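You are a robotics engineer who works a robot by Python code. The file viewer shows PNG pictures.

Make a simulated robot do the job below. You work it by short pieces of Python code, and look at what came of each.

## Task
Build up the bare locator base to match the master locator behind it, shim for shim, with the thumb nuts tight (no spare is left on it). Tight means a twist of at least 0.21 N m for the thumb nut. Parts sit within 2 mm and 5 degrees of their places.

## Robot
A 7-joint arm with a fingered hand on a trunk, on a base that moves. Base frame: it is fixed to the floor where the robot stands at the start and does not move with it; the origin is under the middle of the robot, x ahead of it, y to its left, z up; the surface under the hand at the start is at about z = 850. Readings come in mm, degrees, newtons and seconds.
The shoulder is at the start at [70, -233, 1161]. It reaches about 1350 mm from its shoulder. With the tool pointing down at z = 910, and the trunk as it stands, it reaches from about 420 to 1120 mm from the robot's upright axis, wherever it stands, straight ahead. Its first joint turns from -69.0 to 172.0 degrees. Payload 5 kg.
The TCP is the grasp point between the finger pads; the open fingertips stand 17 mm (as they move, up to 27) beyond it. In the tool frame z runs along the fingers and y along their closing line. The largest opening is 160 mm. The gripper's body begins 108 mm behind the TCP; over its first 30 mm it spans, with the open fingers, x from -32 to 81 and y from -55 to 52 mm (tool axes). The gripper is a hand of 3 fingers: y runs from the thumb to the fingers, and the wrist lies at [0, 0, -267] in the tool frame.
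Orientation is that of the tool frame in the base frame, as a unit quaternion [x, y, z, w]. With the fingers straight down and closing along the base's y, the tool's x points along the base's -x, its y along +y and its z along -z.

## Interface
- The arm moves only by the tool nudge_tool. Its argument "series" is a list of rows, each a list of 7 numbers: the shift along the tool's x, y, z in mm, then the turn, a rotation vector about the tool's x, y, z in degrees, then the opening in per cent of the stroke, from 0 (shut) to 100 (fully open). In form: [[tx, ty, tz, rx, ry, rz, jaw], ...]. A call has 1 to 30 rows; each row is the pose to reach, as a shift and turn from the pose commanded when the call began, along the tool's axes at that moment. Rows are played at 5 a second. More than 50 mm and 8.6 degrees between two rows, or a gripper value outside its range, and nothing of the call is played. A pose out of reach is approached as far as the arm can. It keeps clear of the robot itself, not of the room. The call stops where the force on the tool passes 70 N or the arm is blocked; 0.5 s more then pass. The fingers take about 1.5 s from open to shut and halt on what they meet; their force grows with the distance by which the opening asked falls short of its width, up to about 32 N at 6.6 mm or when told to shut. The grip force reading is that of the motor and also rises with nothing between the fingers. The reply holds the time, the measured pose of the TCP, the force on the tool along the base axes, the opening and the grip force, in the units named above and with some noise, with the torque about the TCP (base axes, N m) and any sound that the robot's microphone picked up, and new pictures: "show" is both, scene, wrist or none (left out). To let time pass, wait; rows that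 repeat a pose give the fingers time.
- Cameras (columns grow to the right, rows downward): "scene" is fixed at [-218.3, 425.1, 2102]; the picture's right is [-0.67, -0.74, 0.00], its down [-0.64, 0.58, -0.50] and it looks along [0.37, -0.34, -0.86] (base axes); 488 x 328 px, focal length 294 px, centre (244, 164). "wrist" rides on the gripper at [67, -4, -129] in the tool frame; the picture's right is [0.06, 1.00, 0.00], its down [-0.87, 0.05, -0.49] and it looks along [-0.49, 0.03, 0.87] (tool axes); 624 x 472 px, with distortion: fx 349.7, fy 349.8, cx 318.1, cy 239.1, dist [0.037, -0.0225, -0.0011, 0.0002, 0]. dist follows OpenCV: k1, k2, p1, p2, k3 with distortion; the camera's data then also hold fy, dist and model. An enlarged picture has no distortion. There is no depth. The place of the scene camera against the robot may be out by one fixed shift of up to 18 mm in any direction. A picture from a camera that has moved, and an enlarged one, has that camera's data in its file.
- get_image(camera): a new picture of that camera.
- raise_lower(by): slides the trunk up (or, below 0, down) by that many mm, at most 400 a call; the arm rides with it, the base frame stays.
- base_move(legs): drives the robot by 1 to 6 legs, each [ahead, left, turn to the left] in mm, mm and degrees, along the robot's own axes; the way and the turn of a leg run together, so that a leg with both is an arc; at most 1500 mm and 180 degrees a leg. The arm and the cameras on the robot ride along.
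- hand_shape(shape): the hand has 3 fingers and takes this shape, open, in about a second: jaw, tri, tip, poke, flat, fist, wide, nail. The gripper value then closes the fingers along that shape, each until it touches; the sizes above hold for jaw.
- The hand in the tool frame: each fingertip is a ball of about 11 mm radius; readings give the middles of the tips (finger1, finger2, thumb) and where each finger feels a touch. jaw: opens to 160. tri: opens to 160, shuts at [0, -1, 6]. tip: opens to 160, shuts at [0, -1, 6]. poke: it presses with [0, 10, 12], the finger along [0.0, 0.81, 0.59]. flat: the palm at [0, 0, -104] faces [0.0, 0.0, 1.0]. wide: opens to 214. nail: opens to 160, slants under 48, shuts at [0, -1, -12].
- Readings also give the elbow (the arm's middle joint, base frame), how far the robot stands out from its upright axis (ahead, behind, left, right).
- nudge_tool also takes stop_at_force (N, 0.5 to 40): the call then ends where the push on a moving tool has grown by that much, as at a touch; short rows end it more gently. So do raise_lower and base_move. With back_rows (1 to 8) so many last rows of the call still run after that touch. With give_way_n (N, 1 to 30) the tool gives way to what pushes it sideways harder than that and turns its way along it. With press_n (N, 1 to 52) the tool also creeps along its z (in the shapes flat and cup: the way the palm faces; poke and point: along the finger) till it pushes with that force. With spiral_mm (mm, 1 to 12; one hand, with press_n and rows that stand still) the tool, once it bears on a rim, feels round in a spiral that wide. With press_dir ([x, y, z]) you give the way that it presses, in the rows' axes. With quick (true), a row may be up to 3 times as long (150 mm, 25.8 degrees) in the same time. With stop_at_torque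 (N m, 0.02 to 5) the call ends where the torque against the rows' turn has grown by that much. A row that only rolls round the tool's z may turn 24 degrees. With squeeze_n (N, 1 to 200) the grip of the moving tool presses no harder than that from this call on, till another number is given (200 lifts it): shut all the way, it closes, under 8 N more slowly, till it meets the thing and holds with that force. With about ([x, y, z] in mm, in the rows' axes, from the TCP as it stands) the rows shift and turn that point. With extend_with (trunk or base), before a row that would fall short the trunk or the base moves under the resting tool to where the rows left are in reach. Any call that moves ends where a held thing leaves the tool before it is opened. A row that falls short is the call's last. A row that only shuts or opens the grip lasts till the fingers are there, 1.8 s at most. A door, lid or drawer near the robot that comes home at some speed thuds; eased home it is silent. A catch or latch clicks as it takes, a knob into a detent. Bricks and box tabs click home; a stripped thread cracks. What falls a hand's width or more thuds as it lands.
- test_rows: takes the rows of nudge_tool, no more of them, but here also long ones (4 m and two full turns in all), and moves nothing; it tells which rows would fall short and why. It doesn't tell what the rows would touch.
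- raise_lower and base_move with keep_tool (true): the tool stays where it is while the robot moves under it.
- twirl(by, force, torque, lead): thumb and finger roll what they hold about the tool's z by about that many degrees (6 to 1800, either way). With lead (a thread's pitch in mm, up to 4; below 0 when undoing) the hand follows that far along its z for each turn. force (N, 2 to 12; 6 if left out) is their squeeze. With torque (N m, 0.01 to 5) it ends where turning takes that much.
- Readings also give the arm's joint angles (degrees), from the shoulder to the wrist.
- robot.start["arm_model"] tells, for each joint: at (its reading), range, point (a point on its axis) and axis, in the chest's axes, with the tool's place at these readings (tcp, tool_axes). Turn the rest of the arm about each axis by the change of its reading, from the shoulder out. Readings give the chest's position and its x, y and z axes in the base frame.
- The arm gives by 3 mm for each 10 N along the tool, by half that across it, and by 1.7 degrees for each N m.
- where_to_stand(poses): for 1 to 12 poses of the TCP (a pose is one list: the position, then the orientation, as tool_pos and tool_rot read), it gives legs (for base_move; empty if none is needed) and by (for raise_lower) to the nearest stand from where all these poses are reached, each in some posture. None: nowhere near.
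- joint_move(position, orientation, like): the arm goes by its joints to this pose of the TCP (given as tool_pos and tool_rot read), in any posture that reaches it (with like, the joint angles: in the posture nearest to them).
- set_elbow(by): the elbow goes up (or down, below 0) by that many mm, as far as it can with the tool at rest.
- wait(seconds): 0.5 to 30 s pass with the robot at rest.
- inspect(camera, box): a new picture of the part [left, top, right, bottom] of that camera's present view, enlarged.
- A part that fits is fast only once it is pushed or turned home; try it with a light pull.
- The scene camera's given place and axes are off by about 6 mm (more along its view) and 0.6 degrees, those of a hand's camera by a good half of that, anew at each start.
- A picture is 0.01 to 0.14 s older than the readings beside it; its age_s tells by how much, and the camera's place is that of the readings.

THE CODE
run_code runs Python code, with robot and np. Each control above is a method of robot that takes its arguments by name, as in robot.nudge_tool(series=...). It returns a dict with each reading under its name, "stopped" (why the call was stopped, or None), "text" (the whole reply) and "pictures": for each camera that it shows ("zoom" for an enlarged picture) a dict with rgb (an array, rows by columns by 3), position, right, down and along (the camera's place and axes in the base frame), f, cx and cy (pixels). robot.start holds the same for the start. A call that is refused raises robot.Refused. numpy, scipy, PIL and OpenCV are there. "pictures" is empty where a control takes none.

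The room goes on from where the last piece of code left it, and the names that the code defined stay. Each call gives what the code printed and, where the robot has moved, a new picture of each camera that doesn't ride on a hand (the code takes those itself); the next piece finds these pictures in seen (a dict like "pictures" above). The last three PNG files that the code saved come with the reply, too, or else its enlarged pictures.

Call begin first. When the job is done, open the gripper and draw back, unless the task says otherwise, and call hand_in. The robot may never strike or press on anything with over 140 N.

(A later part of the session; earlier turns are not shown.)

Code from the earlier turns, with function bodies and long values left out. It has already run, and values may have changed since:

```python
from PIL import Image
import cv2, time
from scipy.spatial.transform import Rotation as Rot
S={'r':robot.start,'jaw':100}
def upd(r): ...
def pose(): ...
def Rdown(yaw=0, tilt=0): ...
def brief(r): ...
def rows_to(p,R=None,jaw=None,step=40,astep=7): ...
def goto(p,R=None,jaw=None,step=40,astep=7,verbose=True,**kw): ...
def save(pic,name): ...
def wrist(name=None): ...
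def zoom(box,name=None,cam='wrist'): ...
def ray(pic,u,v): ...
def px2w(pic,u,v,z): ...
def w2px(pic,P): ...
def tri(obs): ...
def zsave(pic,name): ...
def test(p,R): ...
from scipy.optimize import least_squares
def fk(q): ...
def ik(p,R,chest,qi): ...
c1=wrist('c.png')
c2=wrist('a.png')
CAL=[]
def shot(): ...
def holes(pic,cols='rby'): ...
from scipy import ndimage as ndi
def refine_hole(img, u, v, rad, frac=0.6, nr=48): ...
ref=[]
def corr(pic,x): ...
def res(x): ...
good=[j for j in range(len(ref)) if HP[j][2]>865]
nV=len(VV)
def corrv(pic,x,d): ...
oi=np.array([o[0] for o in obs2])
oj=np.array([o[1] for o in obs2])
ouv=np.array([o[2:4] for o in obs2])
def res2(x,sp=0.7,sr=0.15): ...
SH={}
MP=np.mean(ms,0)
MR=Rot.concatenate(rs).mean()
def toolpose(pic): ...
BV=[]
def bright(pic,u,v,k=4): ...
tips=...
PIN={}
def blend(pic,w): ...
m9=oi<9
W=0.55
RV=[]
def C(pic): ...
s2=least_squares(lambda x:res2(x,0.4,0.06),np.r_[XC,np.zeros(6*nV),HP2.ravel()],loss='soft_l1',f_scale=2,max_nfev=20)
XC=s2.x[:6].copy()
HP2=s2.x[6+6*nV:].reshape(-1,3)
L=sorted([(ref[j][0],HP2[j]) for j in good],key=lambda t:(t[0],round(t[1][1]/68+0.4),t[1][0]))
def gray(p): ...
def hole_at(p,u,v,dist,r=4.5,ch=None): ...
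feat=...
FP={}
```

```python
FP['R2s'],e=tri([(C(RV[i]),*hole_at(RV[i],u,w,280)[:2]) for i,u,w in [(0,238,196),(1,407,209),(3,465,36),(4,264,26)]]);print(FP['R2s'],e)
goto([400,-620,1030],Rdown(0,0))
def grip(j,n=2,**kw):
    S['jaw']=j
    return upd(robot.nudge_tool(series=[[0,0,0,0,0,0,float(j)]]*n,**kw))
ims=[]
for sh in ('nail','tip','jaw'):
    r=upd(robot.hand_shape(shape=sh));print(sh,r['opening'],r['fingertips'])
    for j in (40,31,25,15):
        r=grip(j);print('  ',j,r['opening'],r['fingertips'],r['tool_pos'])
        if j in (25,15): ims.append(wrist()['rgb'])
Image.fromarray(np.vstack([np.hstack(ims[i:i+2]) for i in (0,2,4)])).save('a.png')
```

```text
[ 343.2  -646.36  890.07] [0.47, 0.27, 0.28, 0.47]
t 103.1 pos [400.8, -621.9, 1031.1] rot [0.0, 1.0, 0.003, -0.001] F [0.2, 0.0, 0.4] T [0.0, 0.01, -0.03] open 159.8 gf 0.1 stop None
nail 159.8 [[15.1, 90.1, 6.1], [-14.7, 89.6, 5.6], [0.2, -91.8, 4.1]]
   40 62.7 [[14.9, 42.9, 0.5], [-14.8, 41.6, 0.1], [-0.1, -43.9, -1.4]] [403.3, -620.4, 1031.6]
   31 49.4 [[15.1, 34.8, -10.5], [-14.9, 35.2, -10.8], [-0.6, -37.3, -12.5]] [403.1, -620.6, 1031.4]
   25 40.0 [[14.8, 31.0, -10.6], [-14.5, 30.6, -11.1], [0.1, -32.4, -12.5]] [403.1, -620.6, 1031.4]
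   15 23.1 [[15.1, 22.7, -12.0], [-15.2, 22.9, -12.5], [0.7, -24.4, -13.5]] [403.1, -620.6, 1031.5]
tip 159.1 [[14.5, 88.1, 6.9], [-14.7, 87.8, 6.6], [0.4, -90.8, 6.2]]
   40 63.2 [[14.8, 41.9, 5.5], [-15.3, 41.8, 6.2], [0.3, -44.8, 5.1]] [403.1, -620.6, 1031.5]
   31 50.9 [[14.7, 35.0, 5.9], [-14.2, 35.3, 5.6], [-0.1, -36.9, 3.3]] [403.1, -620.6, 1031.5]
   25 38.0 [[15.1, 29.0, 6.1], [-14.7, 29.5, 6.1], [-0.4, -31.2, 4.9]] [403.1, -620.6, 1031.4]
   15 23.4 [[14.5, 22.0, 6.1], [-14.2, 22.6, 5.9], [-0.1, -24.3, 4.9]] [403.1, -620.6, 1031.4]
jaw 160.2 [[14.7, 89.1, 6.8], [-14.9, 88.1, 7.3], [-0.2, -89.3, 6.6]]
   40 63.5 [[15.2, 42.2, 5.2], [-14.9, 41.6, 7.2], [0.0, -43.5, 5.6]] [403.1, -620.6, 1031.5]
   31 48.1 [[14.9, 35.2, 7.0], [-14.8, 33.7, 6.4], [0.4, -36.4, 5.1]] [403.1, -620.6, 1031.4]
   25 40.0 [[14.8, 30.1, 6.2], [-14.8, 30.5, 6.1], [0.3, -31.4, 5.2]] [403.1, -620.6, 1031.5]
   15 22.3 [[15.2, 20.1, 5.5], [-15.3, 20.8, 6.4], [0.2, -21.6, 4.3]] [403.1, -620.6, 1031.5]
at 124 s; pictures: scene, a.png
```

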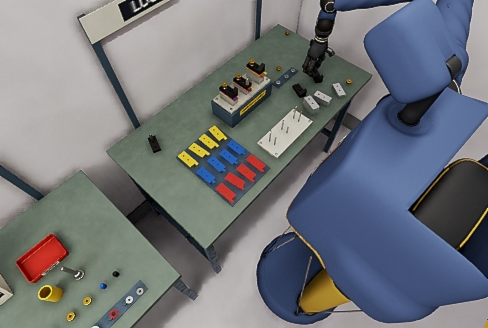

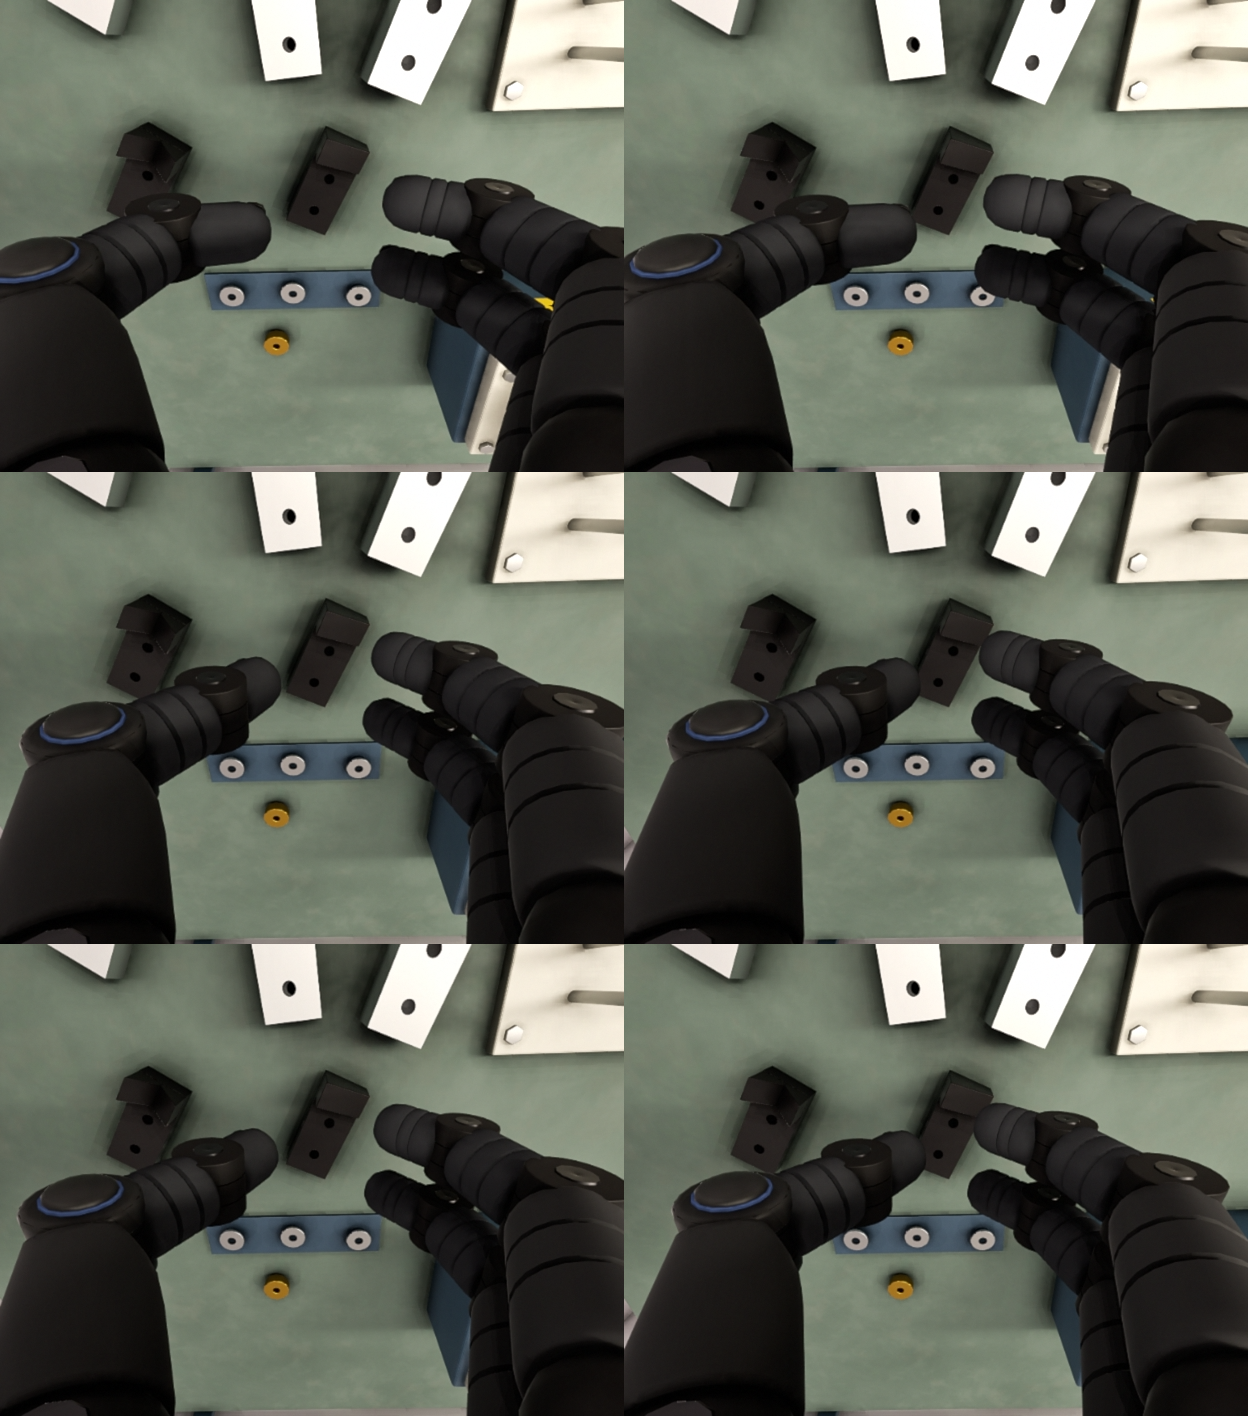

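```python
def edge_pts(pic,P0,P1,inward,n=40,srch=7,chan=None,minc=50,test=None):
    img=pic['rgb'].astype(float);g=img.mean(2) if chan is None else chan(img)
    out=[]
    H,Wd=g.shape
    for t in np.linspace(0.04,0.96,n):
        P=P0+(P1-P0)*t
        a,b,c=w2px(pic,[P,P+(P1-P0)*0.01,P+inward])
        if not(srch+3<a[0]<Wd-srch-4 and srch+3<a[1]<H-srch-4): continue
        d=(b-a)/np.linalg.norm(b-a);nn=np.array([-d[1],d[0]])
        if nn@(c-a)<0: nn=-nn
        ss=np.arange(-srch-2.5,srch+2.5,0.1)
        pr=np.mean([ndi.map_coordinates(g,[a[1]+nn[1]*ss+d[1]*k,a[0]+nn[0]*ss+d[0]*k],order=1,mode='nearest') for k in (-1,0,1)],0)
        gr=ndi.gaussian_filter1d(pr,6,order=1);j=25+np.argmax(gr[25:-25])
        lo,hi=pr[j-22],pr[j+22]
        if hi-lo<minc: continue
        if test is not None and not test(lo,hi): continue
        w=np.clip(gr[j-15:j+16]-0.3*gr[j],0,None);s=(w*ss[j-15:j+16]).sum()/w.sum()
        out.append(a+nn*s)
    return np.array(out).reshape(-1,2)
def plate_corners(pm):
    x,y,a,Lx,Ly,z=pm;R=Rot.from_euler('z',a,degrees=True)
    return np.array([x,y,z])+R.apply([[0,-Ly/2,0],[0,Ly/2,0],[Lx,Ly/2,0],[Lx,-Ly/2,0]])
def plate_obs(pic,pm,edges=(0,1,2,3)):
    cs=plate_corners(pm);cen=cs.mean(0);out=[]
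    for k in edges:
        P0,P1=cs[k],cs[(k+1)%4];inw=cen-(P0+P1)/2;inw/=np.linalg.norm(inw)
        pts=edge_pts(pic,P0,P1,inw,n=40 if k%2==0 else 20,test=lambda lo,hi:hi>120 and lo>22)
        out+=[(k,u,v) for u,v in pts]
    return out
def norm_uv(pic,uv):
    uv=np.array(uv,float).reshape(-1,1,2)
    K=np.array([[pic['f'],0,pic['cx']],[0,pic.get('fy',pic['f']),pic['cy']],[0,0,1]])
    return cv2.undistortPoints(uv,K,np.array(pic.get('dist',np.zeros(5)),float)).reshape(-1,2)
def back(pic,xy,z):
    d=np.array(pic['along'])+xy[:,:1]*np.array(pic['right'])+xy[:,1:]*np.array(pic['down'])
    return pic['position']+d*((z-pic['position'][2])/d[:,2])[:,None]
def plate_res(pic,ks,xy,pm):
    x,y,a,Lx,Ly,z=pm
    q=Rot.from_euler('z',-a,degrees=True).apply(back(pic,xy,z)-[x,y,z])
    return np.choose(ks,[q[:,0],q[:,1]-Ly/2,q[:,0]-Lx,q[:,1]+Ly/2])
def pert(q,d):
    q=dict(q);Rr=Rot.from_rotvec(d[3:],degrees=True).as_matrix();q['position']=q['position']+d[:3]
    for k in ('right','down','along'): q[k]=Rr@q[k]
    return q
def disc(pic,u,v,rad):
    g=gray(pic)
    for it in range(3):
        ang=np.linspace(0,2*np.pi,36,endpoint=False);rr=np.arange(0,rad*1.6+1,0.1)
        X=u+np.cos(ang)[:,None]*rr;Y=v+np.sin(ang)[:,None]*rr
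        P=ndi.map_coordinates(g,[Y,X],order=3,mode='nearest');G=ndi.gaussian_filter1d(P,3,axis=1,order=1)
        j=G.argmin(1);ok=G.min(1)<-0.8
        pts=np.stack([X[np.arange(36),j],Y[np.arange(36),j]],1)[ok].astype(np.float32)
        if len(pts)<20: return None
        (u,v),(a,b),an=cv2.fitEllipse(pts)
    return u,v,a,b
pm=np.array([238.6,-346.8,4.9,125,300,864.])
print(px2w(C(BV[3]),162,192,864),px2w(C(BV[3]),470,211,864))
BC=[C(p) for p in BV];PO=[plate_obs(p,pm) for p in BC];print([np.bincount([o[0] for o in po],minlength=4) for po in PO])
TO=[]
for n,(k,v) in enumerate(tips.items()):
    for i,u,w in v:
        dist=(PIN[k]-BC[i]['position'])@BC[i]['along'];h=disc(BC[i],u,w,(3 if k[1]=='s' else 1.8)*350/dist)
        if h and np.hypot(h[0]-u,h[1]-w)<2: TO.append((i,n,h[0],h[1]));print(k,i,np.round(h[:2],1),np.round(np.array(h[2:])*dist/350,1),end=' | ')
PX=[norm_uv(p,[o[1:] for o in po]) for p,po in zip(BC,PO)];PK=[np.array([o[0] for o in po]) for po in PO]
def rb(x):
    pm=x[:6];T=x[6:24].reshape(6,3);D=x[24:].reshape(-1,6);V=[pert(p,d) for p,d in zip(BC,D)]
    return np.concatenate([plate_res(V[i],PK[i],PX[i],pm)/0.2 for i in range(6)]+[(w2px(V[i],T[n])[0]-[u,v])/0.25 for i,n,u,v in TO]+[D[:,:3].ravel()/0.5,D[:,3:].ravel()/0.08])
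s=least_squares(rb,np.r_[pm,np.array([PIN[k] for k in tips]).ravel(),np.zeros(36)],loss='cauchy',f_scale=2,max_nfev=60)
pm=s.x[:6];print('\n',pm,np.median(np.abs(s.fun)));print(s.x[24:].reshape(-1,6))
RP=Rot.from_euler('z',pm[2],degrees=True)
for k,T in zip(tips,s.x[6:24].reshape(6,3)): print(k,T,RP.inv().apply(T-pm[[0,1,5]]))
TT=s.x[6:24].reshape(6,3)
```

```text
[ 380.99 -483.75  864.  ] [ 354.88 -186.16  864.  ]
[array([36, 20, 40,  9]), array([40, 20, 40, 20]), array([39,  7, 35, 20]), array([40, 20, 25, 20]), array([30, 19, 40,  0]), array([31,  5, 40, 18])]
Ad 1 [147.3 114.9] [3.4 4.2] | Ad 2 [309.3 134.5] [3.3 3.8] | Ad 3 [186.5  86.5] [3.1 4.1] | Ad 5 [192.1 259.3] [3.  3.5] | As 2 [305.5 194.7] [5.5 5.9] | As 3 [173.3 126.2] [5.4 5.9] | As 4 [222.    8.1] [5.8 6.9] | As 5 [222.5 299.5] [5.3 6.4] | Bd 0 [176.8  99.7] [3.2 4. ] | Bd 2 [453.9 140.4] [3.1 3.8] | Bd 3 [323.8 107.7] [2.9 3.7] | Bd 4 [361.3 140.7] [3.  3.5] | Bs 0 [168.1 154.6] [5.  6.3] | Bs 1 [311.8 178.3] [5.5 5.7] | Bs 2 [455.6 194.2] [5.  6.1] | Bs 3 [321.6 144.7] [5.9 6.2] | Bs 4 [321.6 169.1] [5.8 6.1] | Bs 5 [312.7 179.3] [5.6 5.8] | Cd 0 [328.8 110.3] [3.2 3.9] | Cd 1 [470.9 133.8] [3.1 3.8] | Cd 2 [613.6 149.9] [3.4 4.3] | Cd 3 [454.4 110.7] [3.  3.3] | Cd 4 [427.4 258.6] [2.9 3.2] | Cd 5 [372.2  13.3] [3.1 4.3] | Cs 0 [325.4 168.1] [5.9 6. ] | Cs 1 [470.7 193.6] [4.9 6.2] | Cs 3 [462.2 149.5] [5.8 6.3] | Cs 4 [394.3 292.5] [5.6 6.2] | Cs 5 [421.   45.8] [5.7 7. ] | 
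 [ 238.31 -346.54    4.96  129.86  300.31  864.52] 0.20458071554593005
[[-0.08 -0.14 -0.86  0.12 -0.01  0.04]
 [ 1.29 -0.    0.49  0.03  0.06 -0.03]
 [-0.03  0.05 -0.11  0.01  0.04 -0.04]
 [-0.42  0.13  0.14  0.07 -0.1   0.01]
 [ 0.41 -0.61 -0.1  -0.03 -0.02 -0.03]
 [-0.45  0.52  0.19  0.08 -0.01  0.03]]
Ad [ 303.53 -441.21  943.16] [ 56.78 -99.96  78.64]
As [ 336.51 -438.59  965.05] [  89.86 -100.2   100.52]
Bd [ 294.85 -341.53  917.24] [56.76  0.09 52.72]
Bs [ 327.96 -338.98  938.31] [89.96 -0.22 73.78]
Cd [ 286.2  -241.79  931.27] [ 56.76 100.21  66.74]
Cs [ 319.28 -239.3   953.05] [89.94 99.83 88.52]
at 124 s; pictures: none, as the robot has not moved
```

```python
PM=pm.copy();PM[3]=130;PM[4]=300.2
PO0=PM[[0,1,5]];YAW=PM[2]
ST={'A':-100.05,'B':0.,'C':100.05};HD={'A':78.6,'B':52.7,'C':66.7};HS={'A':100.5,'B':74.2,'C':88.5}
def pinpos(st,which,h=0): return PO0+RP.apply([56.85 if which=='d' else 89.9,ST[st],h])
def settle(t=0.5): return upd(robot.wait(seconds=t))
def chk(r):
    if r['stopped'] or 'out of reach' in r['text']: print('!!',r['stopped'],[l for l in r['text'].split('\n') if 'reach' in l])
def go(p,R=None,jaw=None,step=40,astep=7,fix=True,**kw):
    if R is None: R=pose()[1]
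    r=goto(p,R,jaw,step,astep,verbose=False,**kw);chk(r);bad=r['stopped'] or 'out of reach' in r['text']
    r=settle()
    if fix and not bad:
        p0,R0=pose()
        if np.linalg.norm(p0-p)>0.8 or (R0.inv()*R).magnitude()>np.radians(0.3):
            r=goto(p,R,verbose=False,**kw);chk(r);r=settle()
    return r
def rel(dw,n=1,rw=(0,0,0),jaw=None,hold=0,**kw):
    # shift in base axes, in n rows
    if jaw is not None: S['jaw']=jaw
    R0=pose()[1];d=R0.inv().apply(np.array(dw,float));rv=R0.inv().apply(np.array(rw,float))
    rows=[[float(x) for x in list(d*i/n)+list(rv*i/n)+[S['jaw']]] for i in range(1,n+1)]
    r=upd(robot.nudge_tool(series=rows+[rows[-1]]*hold,**kw));return r
def part_frame(d,s):
    a=np.degrees(np.arctan2(s[1]-d[1],s[0]-d[0]));R=Rot.from_euler('z',a,degrees=True)
    o=(d+s)/2-R.apply([16.5,0,0]);return o,a
# part model: origin at dowel hole on the top face
def model(kind):
    pts=[];tan=[];nrm=[]
    def seg(a,b,n):
        a=np.array(a,float);b=np.array(b,float)
        for t in np.linspace(0.06,0.94,n): pts.append(a+(b-a)*t);tan.append((b-a)/np.linalg.norm(b-a))
    x0,x1,w=PD
    xs=x0 if kind!='head' else -8
    seg([xs,-w,0],[x1,-w,0],26);seg([x1,-w,0],[x1,w,0],14);seg([x1,w,0],[xs,w,0],26)
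    if kind=='riser': seg([x0,w,0],[x0,-w,0],14)
    for cx in (0,33):
        for a in np.linspace(0,2*np.pi,20,endpoint=False): pts.append(np.array([cx+HR*np.cos(a),HR*np.sin(a),0]));tan.append(np.array([-np.sin(a),np.cos(a),0]))
    return np.array(pts),np.array(tan)
PD=(-36.5,53.5,20.);HR=4.55
def track(pic,o,R,kind,name=None,srch=(8,4,2.5,2),sz=3,st=3,gamma=1.0,mask=None):
    pts,tan=model(kind);img=255*(pic['rgb'].astype(float)/255)**gamma
    o0,R0=np.array(o,float),R;x=np.zeros(6)
    def pr(x,P): return w2px(pic,o0+x[:3]+(Rot.from_rotvec(x[3:],degrees=True)*R0).apply(P))
    for sr in srch:
        a=pr(x,pts);b=pr(x,pts+tan*0.2);d=b-a;d/=np.linalg.norm(d,axis=1)[:,None];nn=np.stack([-d[:,1],d[:,0]],1)
        ss=np.arange(-sr-2,sr+2,0.1)
        X=a[:,:1]+nn[:,:1]*ss;Y=a[:,1:]+nn[:,1:]*ss
        P=np.stack([sum(ndi.map_coordinates(img[...,c],[Y+k*d[:,1:],X+k*d[:,:1]],order=1,mode='nearest') for k in (-0.7,0,0.7))/3 for c in range(3)],-1)
        G=np.linalg.norm(ndi.gaussian_filter1d(P,5,axis=1,order=1),axis=2)*10
        Gs=(G*np.exp(-0.5*(ss/(sr*1.2))**2))[:,20:-20];j=Gs.argmax(1)+20;g=G[np.arange(len(j)),j]
        ok=(g>6)&(j>21)&(j<len(ss)-22)&(a[:,0]>8)&(a[:,0]<615)&(a[:,1]>8)&(a[:,1]<463)
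        if mask is not None: ok&=~mask[np.clip(a[:,1].astype(int),0,471),np.clip(a[:,0].astype(int),0,623)]
        q=a+nn*ss[j][:,None]
        f=lambda x:np.r_[((pr(x,pts[ok])-q[ok])*nn[ok]).sum(1)/0.3,x[2]/sz,x[3:5]/st]
        x=least_squares(f,x,loss='cauchy',f_scale=max(1,sr/2)).x
    e=np.abs(f(x)[:-3])*0.3
    o=o0+x[:3];R=Rot.from_rotvec(x[3:],degrees=True)*R0
    if name:
        a=pr(x,pts);u0,v0=np.maximum(a.min(0)-40,0);u1,v1=a.max(0)+40;k=min(900/(u1-u0),700/(v1-v0))
        im=cv2.warpAffine(img.astype(np.uint8),np.array([[k,0,-k*u0],[0,k,-k*v0]]),(int(k*(u1-u0)),int(k*(v1-v0))),flags=cv2.INTER_CUBIC)
        inl=np.zeros(len(a),bool);inl[np.where(ok)[0][e<0.5]]=True
        for p,i in zip(a,inl): cv2.circle(im,(int(round(k*(p[0]-u0))),int(round(k*(p[1]-v0)))),2,(0,255,0) if i else (255,0,255),-1)
        Image.fromarray(im).save(name)
    print('track: inl %d/%d med %.2f  o'%((e<0.5).sum(),len(pts),np.median(e)),o,'rpy',R.as_euler('xyz',degrees=True))
    return o,R
def Rz(a): return Rot.from_euler('z',a,degrees=True)
o,a=part_frame(FP['R3d'],FP['R3s']);cen=o+Rz(a).apply([8.5,0,0])
r=go(cen+[0,0,60],Rdown(a),jaw=38);brief(r)
p=shot();o,R=track(C(p),o,Rz(a),'riser','a.png');save(p,'b.png')
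```

```text
t 127.5 pos [296.5, -772.7, 936.8] rot [0.242, 0.97, -0.002, 0.001] F [0.0, 1.2, -0.3] T [0.03, -0.02, 0.03] open 59.8 gf 0.0 stop None
track: inl 120/120 med 0.15  o [ 289.11 -768.55  877.28] rpy [ -0.7    0.56 -27.76]
at 128 s; pictures: scene, a.png, b.png
```

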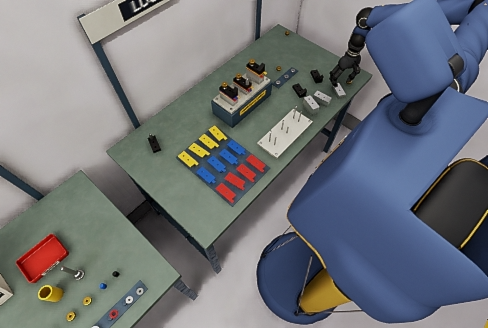

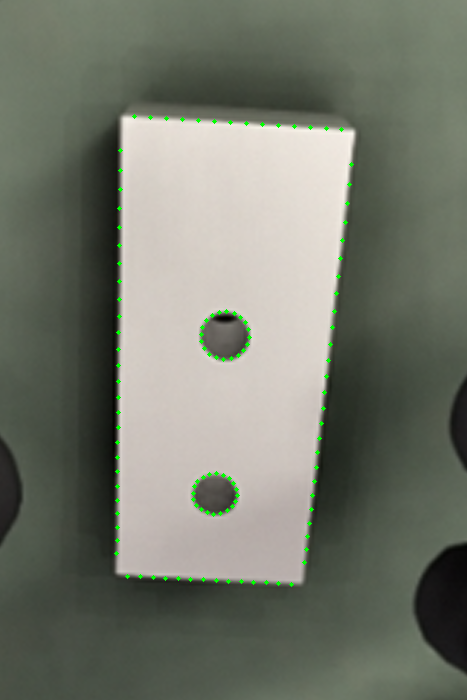

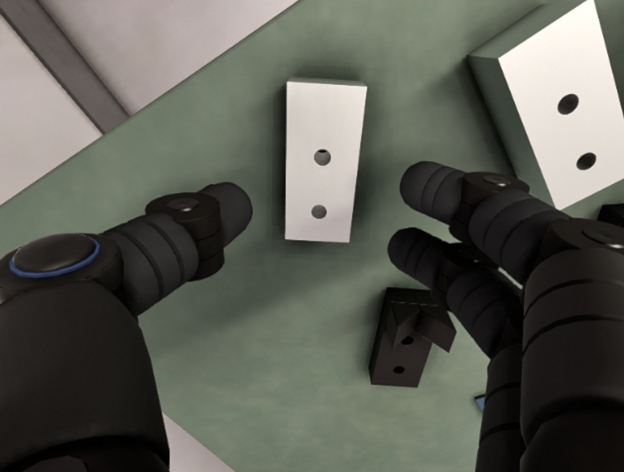

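```python
PD=(-37,53,20.)
o,R=track(C(p),o,Rz(a),'riser')
a=R.as_euler('xyz',degrees=True)[2];cen=o+Rz(a).apply([8,0.7,0])
r=go([cen[0],cen[1],875],Rdown(a),stop_at_force=6,step=15);brief(r)
p1=shot();o1,R1=track(C(p1),o,Rz(a),'riser')
r=grip(0,n=3,squeeze_n=200);brief(r);print(r['text'])
r=rel([0,0,70],n=7);r=settle(1);brief(r)
p=shot();save(p,'b.png')
o2,R2=track(C(p),o1+toolpose(blend(p,W))[0]-toolpose(blend(p1,W))[0],R1,'riser','a.png')
```

```text
track: inl 120/120 med 0.10  o [ 289.56 -768.79  876.37] rpy [ -0.15  -0.07 -27.75]
t 132.5 pos [296.6, -773.3, 875.7] rot [0.237, 0.972, -0.001, 0.0] F [0.2, -0.4, -0.3] T [0.0, 0.0, 0.01] open 59.8 gf 0.0 stop None
track: inl 120/120 med 0.10  o [ 289.42 -768.24  876.59] rpy [ -0.06  -0.07 -27.63]
t 134.8 pos [296.5, -773.4, 875.3] rot [0.237, 0.972, -0.001, 0.0] F [-0.2, 0.4, 0.3] T [0.02, 0.01, -0.02] open 34.9 gf 32.3 stop None
clock: 134.8
tool_pos: [296.5, -773.4, 875.3]
tool_rot: [0.237, 0.972, -0.001, 0.0]
wrist_force: [-0.2, 0.4, 0.3]
mean force: [-0.15, -0.04, 0.24]
wrist_torque: [0.02, 0.01, -0.02]
opening: 34.9
gripper_force: 32.3
shape: jaw
fingertips: [[15.1, 28.6, 5.9], [-15.2, 29.0, 6.3], [0.1, -26.9, 4.3]]
touch: [[14.5, 20.5, 6.1], [-15.2, 20.9, 6.7], [0.6, -19.2, 4.1]]
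joint angles: [91.5, 83.4, -124.3, 99.9, -57.5, -5.7, 42.1]
elbow: [-53.8, -846.6, 1472.4]
joints allow a turn about the tool's z of: [130.0, -210.0]
trunk travel left (down, up): [-883.0, 57.0]
robot x, y, heading: [-216.6, -59.7, -0.3]
stands out: [577.0, 280.0, 280.0, 875.0]
chest position: [-212.0, -68.7, 1491.1]
chest axes: [[1.0, -0.005, -0.0025], [0.0051, 1.0, 0.0066], [0.0025, -0.0067, 1.0]]
t 137.6 pos [296.0, -772.9, 946.2] rot [0.237, 0.972, -0.001, 0.0] F [-0.2, -0.4, -2.0] T [0.0, -0.04, 0.01] open 34.9 gf 32.0 stop None
track: inl 117/120 med 0.10  o [ 289.42 -767.18  947.43] rpy [ -1.33  -0.34 -27.31]
at 138 s; pictures: scene, b.png, a.png
```

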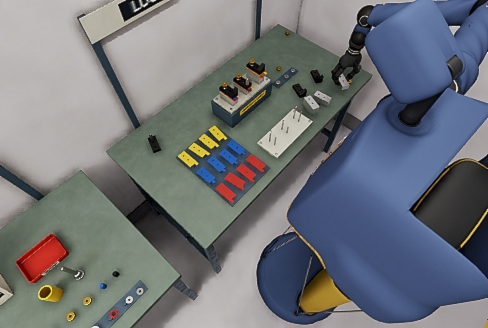

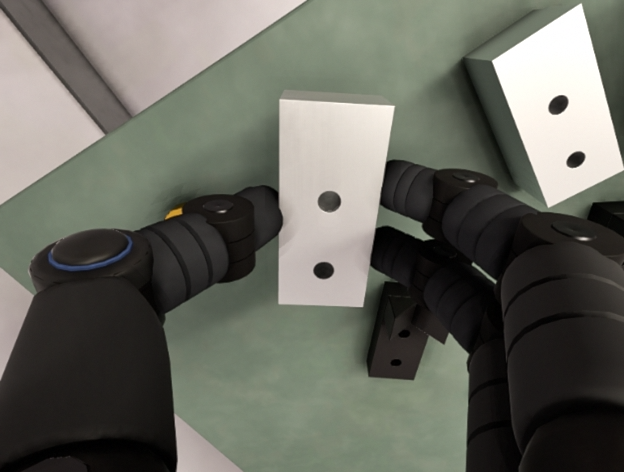

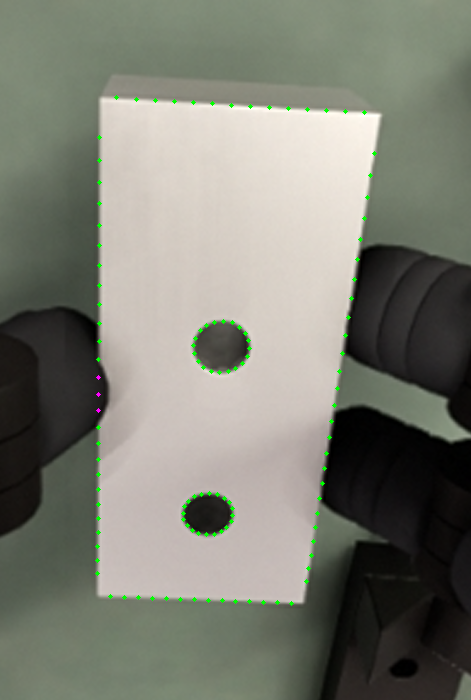

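```python
def camR(c): return Rot.from_matrix(np.stack([c['right'],c['down'],c['along']],1))
H={}
def sethold(c,o,R): H['o']=camR(c).inv().apply(o-c['position']);H['R']=camR(c).inv()*R
def held(c): return c['position']+camR(c).apply(H['o']),camR(c)*H['R']
def plate_cam(pic,verbose=True,name=None):
    c=C(pic);po=plate_obs(c,PM)
    d=np.zeros(6)
    if len(po)>=10:
        ks=np.array([o[0] for o in po]);xy=norm_uv(c,[o[1:] for o in po])
        f=lambda d:np.r_[plate_res(pert(c,d),ks,xy,PM)/0.25,d[:2]/1.5,d[2]/0.7,d[3:5]/0.08,d[5]/0.2]
        d=least_squares(f,d,loss='soft_l1',f_scale=2).x;d=least_squares(f,d,loss='cauchy',f_scale=1).x
        e=np.abs(f(d)[:-6])*0.25
        if verbose: print('plate: inl',np.bincount(ks[e<0.4],minlength=4),'of',len(ks),'corr',d)
    else: print('plate: too few edges')
    return pert(c,d)
def align(st,hbot,thick,it=3,tol=0.35,name=None):
    # held part level, over station, bottom at hbot above the plate
    for k in range(it+1):
        p=shot();c=plate_cam(p);o,R=held(c)
        ot=pinpos(st,'d',hbot+thick);Rt=Rz(YAW)
        dR=Rt*R.inv();mid=np.array([25,0,-thick]);err=ot+Rt.apply(mid)-(o+R.apply(mid))
        print('  err',err,'rot',dR.as_rotvec(degrees=True))
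        if (np.linalg.norm(err[:2])<tol and abs(err[2])<1.5 and dR.magnitude()<np.radians(0.5)) or k==it: break
        p0,R0=pose();p1=p0+(ot-o)+(dR.apply(p0-o)-(p0-o))
        r=goto(p1,dR*R0,verbose=False,stop_at_force=5) ;chk(r)
    if name: save(p,name)
    return p,c,err
def carry(st,hbot,thick,zsafe=1015):
    p=shot();c=C(p);o,R=held(c);p0,R0=pose()
    ot=pinpos(st,'d',hbot+thick);dR=Rz(YAW)*R.inv();p1=ot+dR.apply(p0-o)
    if p0[2]<zsafe-5: go([p0[0],p0[1],zsafe],R0,fix=False,step=20)
    go([p1[0],p1[1],max(zsafe,p1[2])],dR*R0,fix=False,step=25,astep=5)
    go(p1,dR*R0,step=15,fix=False,stop_at_force=5)
sethold(C(p),o2,R2)
carry('B',HS['B']+6,25)
p,c,err=align('B',HS['B']+4,25,name='a.png');brief(S['r'])
```

```text
plate: inl [40 15  1 20] of 77 corr [ 0.49 -0.04 -1.47  0.02  0.05  0.07]
  err [ 0.76 -0.92 -0.1 ] rot [ 0.01  0.39 -0.35]
plate: inl [40 15  1 20] of 77 corr [-0.84  0.63 -0.21  0.02  0.11  0.09]
  err [0.13 0.28 0.18] rot [-0.   -0.32  0.14]
t 150.6 pos [304.3, -344.3, 966.2] rot [-0.041, 0.999, 0.01, -0.005] F [-0.4, -0.3, -2.2] T [-0.02, -0.01, -0.01] open 34.9 gf 31.9 stop None
at 151 s; pictures: scene, a.png
```

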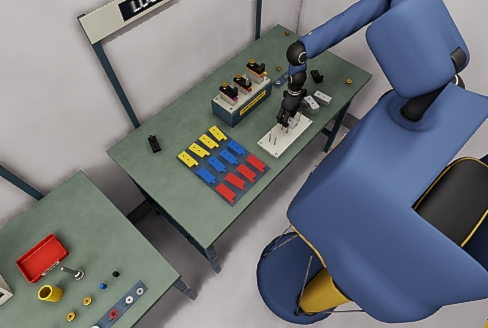

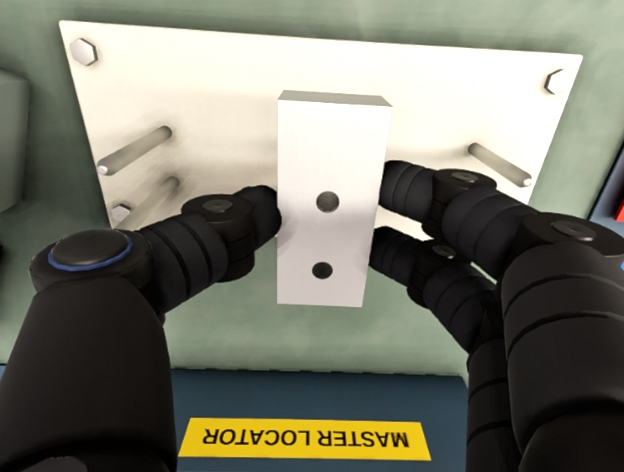

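```python
def align(st,hbot,thick,kind,it=3,tol=0.35,name=None,**tk):
    for k in range(it+1):
        p=shot();c=plate_cam(p);o,R=held(c)
        o,R=track(c,o,R,kind,srch=(3,2,2),sz=1,st=1,name=name,**tk);sethold(c,o,R)
        ot=pinpos(st,'d',hbot+thick);Rt=Rz(YAW)
        dR=Rt*R.inv();mid=np.array([28,0,-thick]);err=ot+Rt.apply(mid)-(o+R.apply(mid))
        print('  err',err,'rot',dR.as_rotvec(degrees=True))
        if (np.linalg.norm(err[:2])<tol and abs(err[2])<1.5 and dR.magnitude()<np.radians(0.6)) or k==it: break
        p0,R0=pose();p1=p0+(ot-o)+(dR.apply(p0-o)-(p0-o))
        r=goto(p1,dR*R0,verbose=False,stop_at_force=5) ;chk(r)
    return p,c,err
p,c,err=align('B',HS['B']+4,25,'riser',name='a.png')
z0=pose()[0][2]
r=rel([0,0,-12],n=6,stop_at_force=4);brief(r);print(z0-r['tool_pos'][2])
```

```text
plate: inl [40 15  1 20] of 76 corr [-0.76  0.61 -0.14  0.02  0.13  0.09]
track: inl 113/120 med 0.11  o [ 295.29 -342.38  967.51] rpy [0.56 0.61 4.76]
  err [-0.06  0.64  0.51] rot [-0.51 -0.65  0.21]
plate: inl [40 15  0 19] of 76 corr [ 0.78  0.36 -0.22  0.01  0.07  0.11]
track: inl 114/120 med 0.11  o [ 294.19 -341.72  967.25] rpy [-0.06 -0.08  4.78]
  err [0.71 0.21 0.43] rot [0.05 0.09 0.18]
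plate: inl [40 15  1 20] of 77 corr [ 0.24  0.12 -1.54  0.    0.03  0.07]
track: inl 114/120 med 0.11  o [ 295.56 -342.09  968.01] rpy [ 0.09 -0.05  5.29]
  err [-0.62  0.27 -0.31] rot [-0.09  0.05 -0.33]
plate: inl [40 15  0 19] of 76 corr [ 0.74  0.21 -0.42  0.    0.14  0.08]
track: inl 114/120 med 0.11  o [ 294.74 -341.56  967.47] rpy [ 0.13 -0.04  4.78]
  err [ 0.2  -0.03  0.23] rot [-0.14  0.03  0.18]
t 156.1 pos [302.0, -341.3, 955.0] rot [-0.041, 0.999, 0.005, 0.0] F [1.4, -1.1, -1.9] T [-0.03, -0.06, -0.02] open 34.9 gf 31.7 stop None
11.700000000000045
at 156 s; pictures: scene, a.png
```

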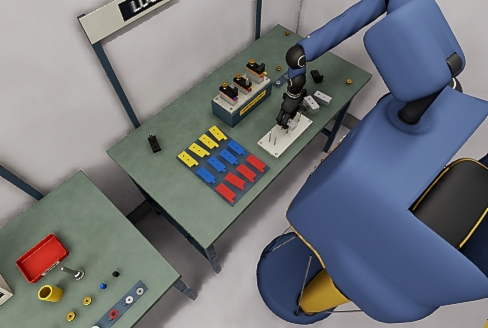

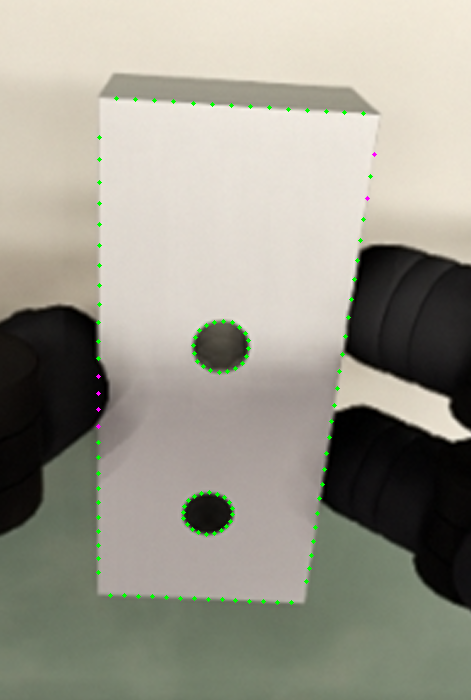

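```python
def state(kind=None,thick=0,st=None,name=None,**tk):
    p=shot();c=plate_cam(p,verbose=False);o,R=held(c)
    if kind: o,R=track(c,o,R,kind,srch=(4,2,2),sz=1.5,st=2,name=name,**tk)
    q=RP.inv().apply(o-pinpos(st,'d'))
    print('   part in station frame',q,'bottom',round(q[2]-thick,1),'F',S['r']['wrist_force'],'T',S['r']['wrist_torque'])
    return q,p
for i in range(3):
    r=rel([0,0,-20],n=7,stop_at_force=6);brief(r)
    q,p=state('riser',25,'B')
    if r['stopped']: break
save(p,'a.png')
```

```text
t 157.5 pos [302.9, -342.2, 949.8] rot [-0.041, 0.999, 0.006, 0.0] F [-0.4, 0.2, -2.2] T [-0.01, 0.0, 0.01] open 34.9 gf 32.0 stop stopped in row 4: the force on the tool changed by as much as was asked; the commanded pose now lies on the row's line, as far along as the tool got
track: inl 112/120 med 0.11  o [ 294.8  -341.2   950.54] rpy [ 0.69 -0.24  4.69]
   part in station frame [-0.11  0.43 86.02] bottom 61.0 F [-0.2, 0.2, -2.3] T [-0.01, -0.01, 0.0]
at 158 s; pictures: scene, a.png
```

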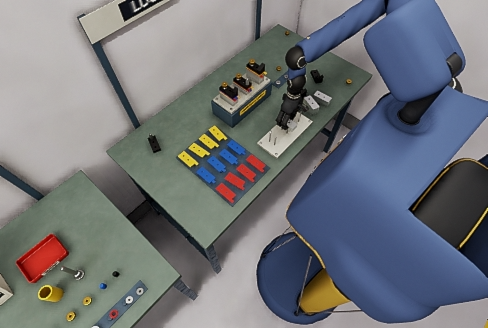

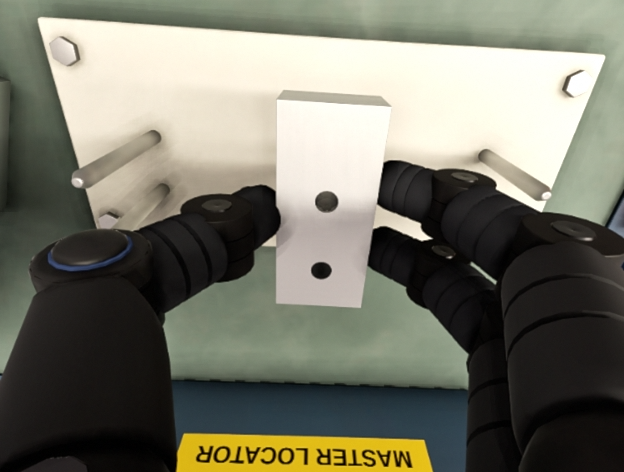

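```python
for i in range(4):
    dz=min(20,q[2]-25+1.5)
    r=rel([0,0,-dz],n=7,stop_at_force=10);brief(r)
    q,p=state('riser',25,'B')
    if r['stopped'] or q[2]-25<0.7: break
save(p,'a.png')
```

```text
t 159.8 pos [302.3, -341.8, 929.2] rot [-0.041, 0.999, 0.006, 0.0] F [1.1, -0.3, -0.7] T [0.0, 0.0, 0.02] open 35.2 gf 32.9 stop None
track: inl 108/120 med 0.11  o [ 294.64 -341.39  929.79] rpy [ 0.89 -0.1   4.85]
   part in station frame [-0.29  0.26 65.27] bottom 40.3 F [1.3, -0.6, -2.5] T [-0.01, 0.01, -0.02]
t 162.1 pos [303.2, -341.4, 909.3] rot [-0.041, 0.999, 0.006, 0.0] F [1.6, -0.4, -1.3] T [-0.03, -0.03, 0.01] open 35.0 gf 31.8 stop None
track: inl 98/120 med 0.11  o [ 294.66 -341.37  910.05] rpy [ 0.88 -0.07  4.86]
   part in station frame [-0.27  0.27 45.52] bottom 20.5 F [1.5, -0.6, -1.8] T [0.0, -0.02, -0.02]
t 164.3 pos [302.9, -341.5, 890.8] rot [-0.041, 0.999, 0.005, 0.0] F [2.7, -0.8, 0.6] T [-0.1, -0.02, 0.01] open 35.0 gf 32.2 stop None
track: inl 94/120 med 0.11  o [ 294.65 -341.15  891.76] rpy [0.8  0.08 4.81]
   part in station frame [-0.26  0.5  27.23] bottom 2.2 F [2.2, 0.2, 1.9] T [-0.07, -0.02, 0.01]
t 166.7 pos [303.1, -341.9, 890.8] rot [-0.041, 0.999, 0.005, 0.0] F [0.0, 0.7, 0.7] T [-0.05, -0.02, -0.01] open 35.0 gf 32.9 stop stopped in row 7: the force on the tool changed by as much as was asked; the commanded pose now lies on the row's line, as far along as the tool got
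track: inl 98/120 med 0.12  o [ 294.74 -341.68  891.77] rpy [0.75 0.04 4.83]
   part in station frame [-0.22 -0.04 27.24] bottom 2.2 F [-0.4, 0.3, -0.8] T [-0.04, -0.02, 0.0]
at 167 s; pictures: scene, a.png
```

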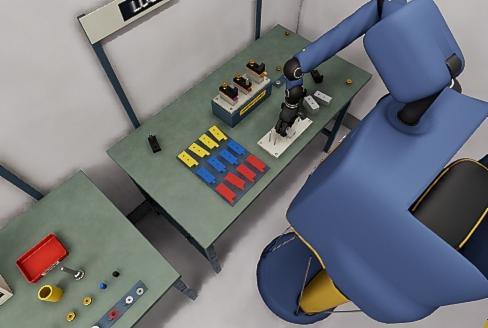

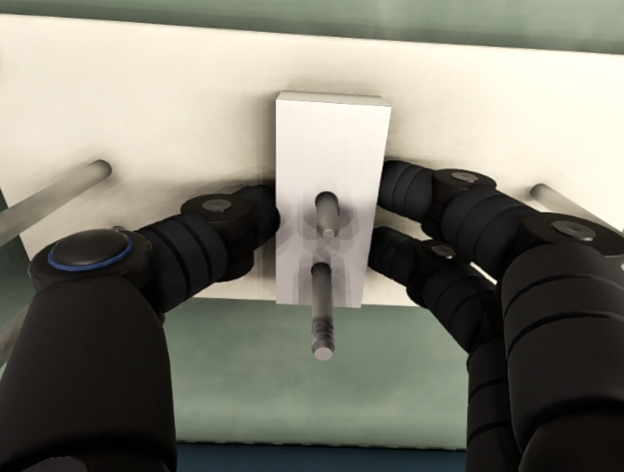

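```python
r=grip(34,n=2);brief(r)
r=rel([0,0,60],n=4,stop_at_force=8);chk(r)
p=shot();c=plate_cam(p);o,R=track(c,pinpos('B','d',27),Rz(YAW),'riser',srch=(4,2,2));print(RP.inv().apply(o-pinpos('B','d')));save(p,'a.png')
go(pose()[0]+[0,0,70],fix=False)
o,a=part_frame(*SH['b3']);cen=o+Rz(a).apply([8,0,0])
go([cen[0],cen[1],1020],Rdown(a),fix=False,jaw=30)
r=go(cen+[0,0,50],Rdown(a));brief(r)
p=shot();o,R=track(C(p),o,Rz(a),'shim','c.png');save(p,'b.png')
```

```text
t 169.3 pos [304.8, -342.1, 889.9] rot [-0.041, 0.999, 0.006, 0.0] F [-0.6, -0.1, -0.2] T [0.01, 0.03, -0.02] open 53.9 gf 0.1 stop None
plate: inl [40 13 13 17] of 84 corr [ 0.53  0.74 -0.58  0.01  0.01  0.1 ]
track: inl 102/120 med 0.10  o [ 294.64 -341.32  891.51] rpy [-0.13  0.19  4.87]
[-0.28  0.32 26.99]
t 179.8 pos [388.4, 115.8, 918.9] rot [-0.042, 0.999, 0.002, -0.002] F [-0.1, 0.1, 0.0] T [-0.01, -0.01, 0.03] open 47.9 gf 0.0 stop None
track: inl 106/106 med 0.10  o [381.17 116.5  866.9 ] rpy [ 0.17 -0.06  4.87]
at 180 s; pictures: scene, a.png, c.png, b.png
```

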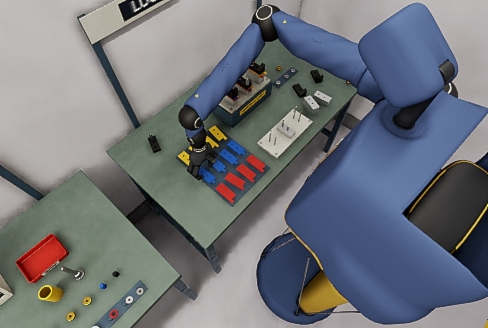

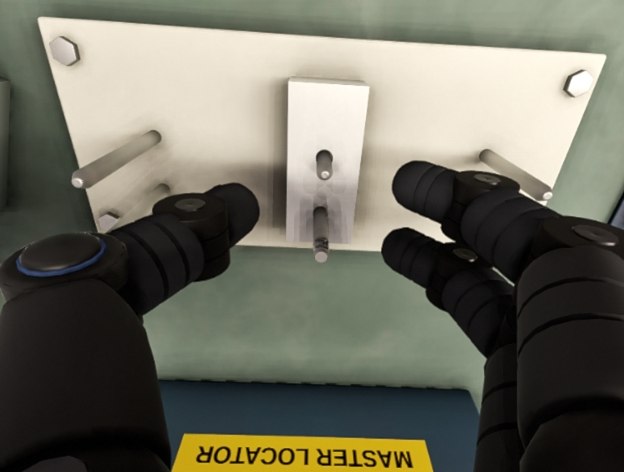

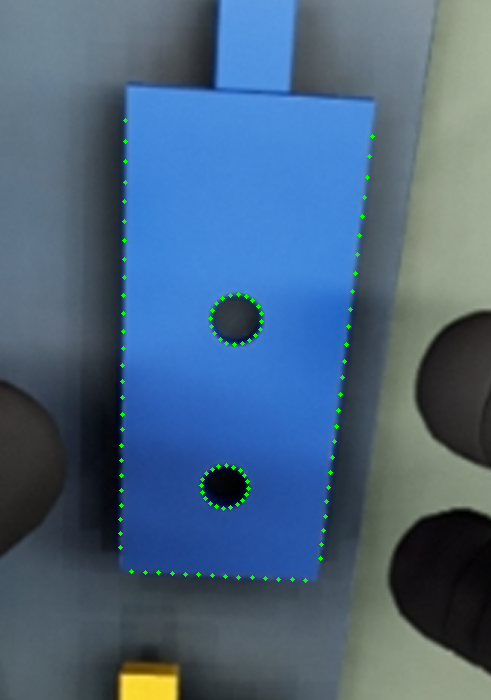

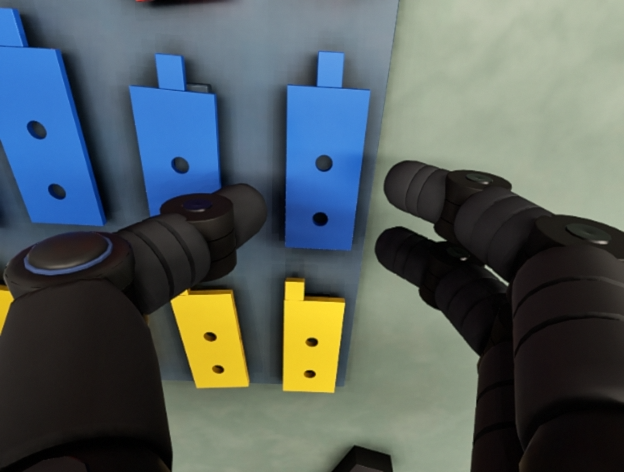

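```python
def tpos(p): return toolpose(blend(p,W))[0]
def pinch(o,R,kind,ztcp,sq,dx=8,lift=50,name='a.png',**tk):
    a=R.as_euler('xyz',degrees=True)[2];cen=o+Rz(a).apply([dx,0.5,0])
    r=go([cen[0],cen[1],ztcp+12],Rdown(a),stop_at_force=5,step=15)
    p1=shot();c=C(p1);o1,R1=track(c,o,Rz(a),kind,**tk)
    tgt=o1+Rz(a).apply([dx,0.5,0]);tgt[2]=ztcp
    d=tgt-tpos(p1);print('  last step',d)
    r=rel(d,n=5,stop_at_force=4);chk(r)
    p1=shot();c=C(p1);o1,R1=track(c,o1,Rz(a),kind,**tk);brief(S['r']);sethold(c,o1,R1)
    r=grip(0,n=3,squeeze_n=sq);brief(r);print(r['fingertips'],r.get('touch'))
    r=rel([0,0,lift],n=int(lift/8));chk(r);p=shot();brief(S['r']);c=C(p)
    o2,R2=track(c,*held(c),kind,name,**tk);sethold(c,o2,R2)
    return p
p=pinch(o,R,'shim',870.5,12);save(p,'b.png')
```

```text
track: inl 106/106 med 0.10  o [380.72 117.06 866.99] rpy [-0.13  0.08  4.89]
  last step [ -0.41  -0.56 -11.61]
!! stopped in row 5: the force on the tool changed by as much as was asked; the commanded pose now lies on the row's line, as far along as the tool got []
track: inl 104/106 med 0.09  o [381.51 117.05 866.66] rpy [-0.06 -0.01  4.92]
t 186.8 pos [389.8, 119.3, 871.4] rot [-0.046, 0.999, 0.0, 0.001] F [-0.4, 0.5, 0.4] T [-0.01, 0.0, -0.01] open 48.4 gf 0.0 stop None
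t 188.1 pos [389.8, 119.0, 871.5] rot [-0.045, 0.999, 0.0, 0.001] F [0.6, 0.0, 0.6] T [-0.03, 0.03, -0.03] open 37.0 gf 12.2 stop None
[[15.2, 27.3, 6.4], [-15.2, 27.8, 6.3], [-0.1, -28.8, 3.9]] [[14.0, 19.8, 5.7], [-15.3, 19.9, 5.6], [1.2, -19.2, 7.4]]
t 190.3 pos [390.5, 118.3, 922.1] rot [-0.046, 0.999, 0.0, 0.001] F [0.7, -0.6, 0.1] T [0.0, 0.0, 0.02] open 36.5 gf 11.7 stop None
track: inl 82/106 med 0.09  o [381.66 117.8  915.67] rpy [ 1.66 -0.63  5.04]
at 190 s; pictures: scene, a.png, b.png
```

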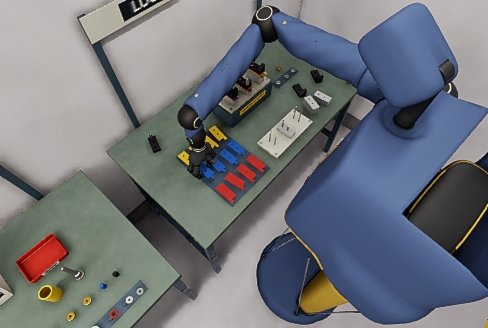

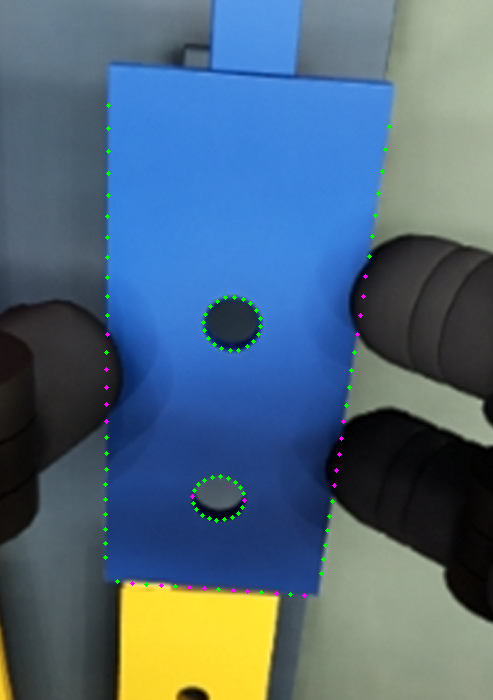

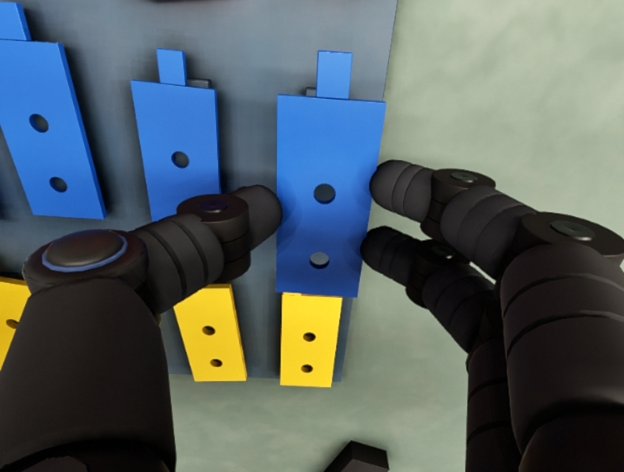

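```python
def model(kind):
    pts=[];tan=[]
    def seg(a,b,n):
        a=np.array(a,float);b=np.array(b,float)
        for t in np.linspace(0.06,0.94,n): pts.append(a+(b-a)*t);tan.append((b-a)/np.linalg.norm(b-a))
    x0,x1,w=PD
    xs=x0 if kind!='head' else -8
    seg([xs,-w,0],[x1,-w,0],26);seg([x1,-w,0],[x1,w,0],14);seg([x1,w,0],[xs,w,0],26)
    if kind!='head': seg([x0,w,0],[x0,-w,0],14)
    for cx in (0,33):
        for a in np.linspace(0,2*np.pi,20,endpoint=False): pts.append(np.array([cx+HR*np.cos(a),HR*np.sin(a),0]));tan.append(np.array([-np.sin(a),np.cos(a),0]))
    return np.array(pts),np.array(tan)
carry('B',HS['B']+7,4,zsafe=1005)
p,c,err=align('B',HS['B']+4,4,'shim',name='a.png',it=4,tol=0.5)
r=rel([0,0,-9],n=6,stop_at_force=3);brief(r)
q,p=state('shim',4,'B');save(p,'b.png')
```

```text
!! stopped in row 15: the held thing left the tool; the commanded pose is now the measured one []
plate: inl [40 15  1 18] of 79 corr [ 0.42  0.56 -1.32  0.01  0.04  0.07]
track: inl 22/120 med 0.24  o [ 295.32 -341.46  949.8 ] rpy [-0.39  0.    4.3 ]
  err [-0.39  0.19 -3.07] rot [0.39 0.03 0.67]
plate: inl [40 15  0 18] of 77 corr [ 0.16 -0.31 -1.1  -0.02  0.02  0.02]
track: inl 19/120 med 0.21  o [ 293.12 -341.49  949.06] rpy [-6.71 -1.03  4.7 ]
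  err [ 1.71  0.46 -2.87] rot [6.6  1.59 0.32]
plate: inl [38 12  1 20] of 72 corr [ 0.34  0.84 -1.01  0.02  0.05 -0.01]
track: inl 23/120 med 0.18  o [ 292.28 -341.83  946.36] rpy [-0.27 -1.55  4.92]
  err [ 2.57  0.25 -0.4 ] rot [0.14 1.57 0.05]
plate: inl [36 12  1 19] of 69 corr [-0.23 -0.08 -0.4   0.    0.04 -0.06]
track: inl 24/120 med 0.17  o [ 294.1  -341.63  949.6 ] rpy [0.03 2.63 4.66]
  err [ 1.05  0.18 -1.6 ] rot [ 0.19 -2.62  0.3 ]
plate: inl [30 13  2 17] of 63 corr [ 0.57  0.37 -0.24  0.    0.11  0.13]
track: inl 27/120 med 0.25  o [ 291.1  -342.03  950.78] rpy [-5.46  1.07  5.21]
  err [ 3.9   0.68 -3.55] rot [ 5.54 -0.58 -0.3 ]
t 210.1 pos [308.1, -341.3, 947.1] rot [-0.057, 0.997, 0.053, -0.005] F [0.2, 2.9, 1.3] T [0.04, 0.0, 0.05] open 0.0 gf 5.8 stop stopped in row 3: the force on the tool changed by as much as was asked; the commanded pose now lies on the row's line, as far along as the tool got
track: inl 34/120 med 0.19  o [ 291.21 -342.14  950.16] rpy [-6.51 -0.43  4.81]
   part in station frame [-3.77 -0.2  85.63] bottom 81.6 F [-1.6, 3.3, 1.2] T [0.07, 0.02, 0.13]
at 211 s; pictures: scene, a.png, b.png
```

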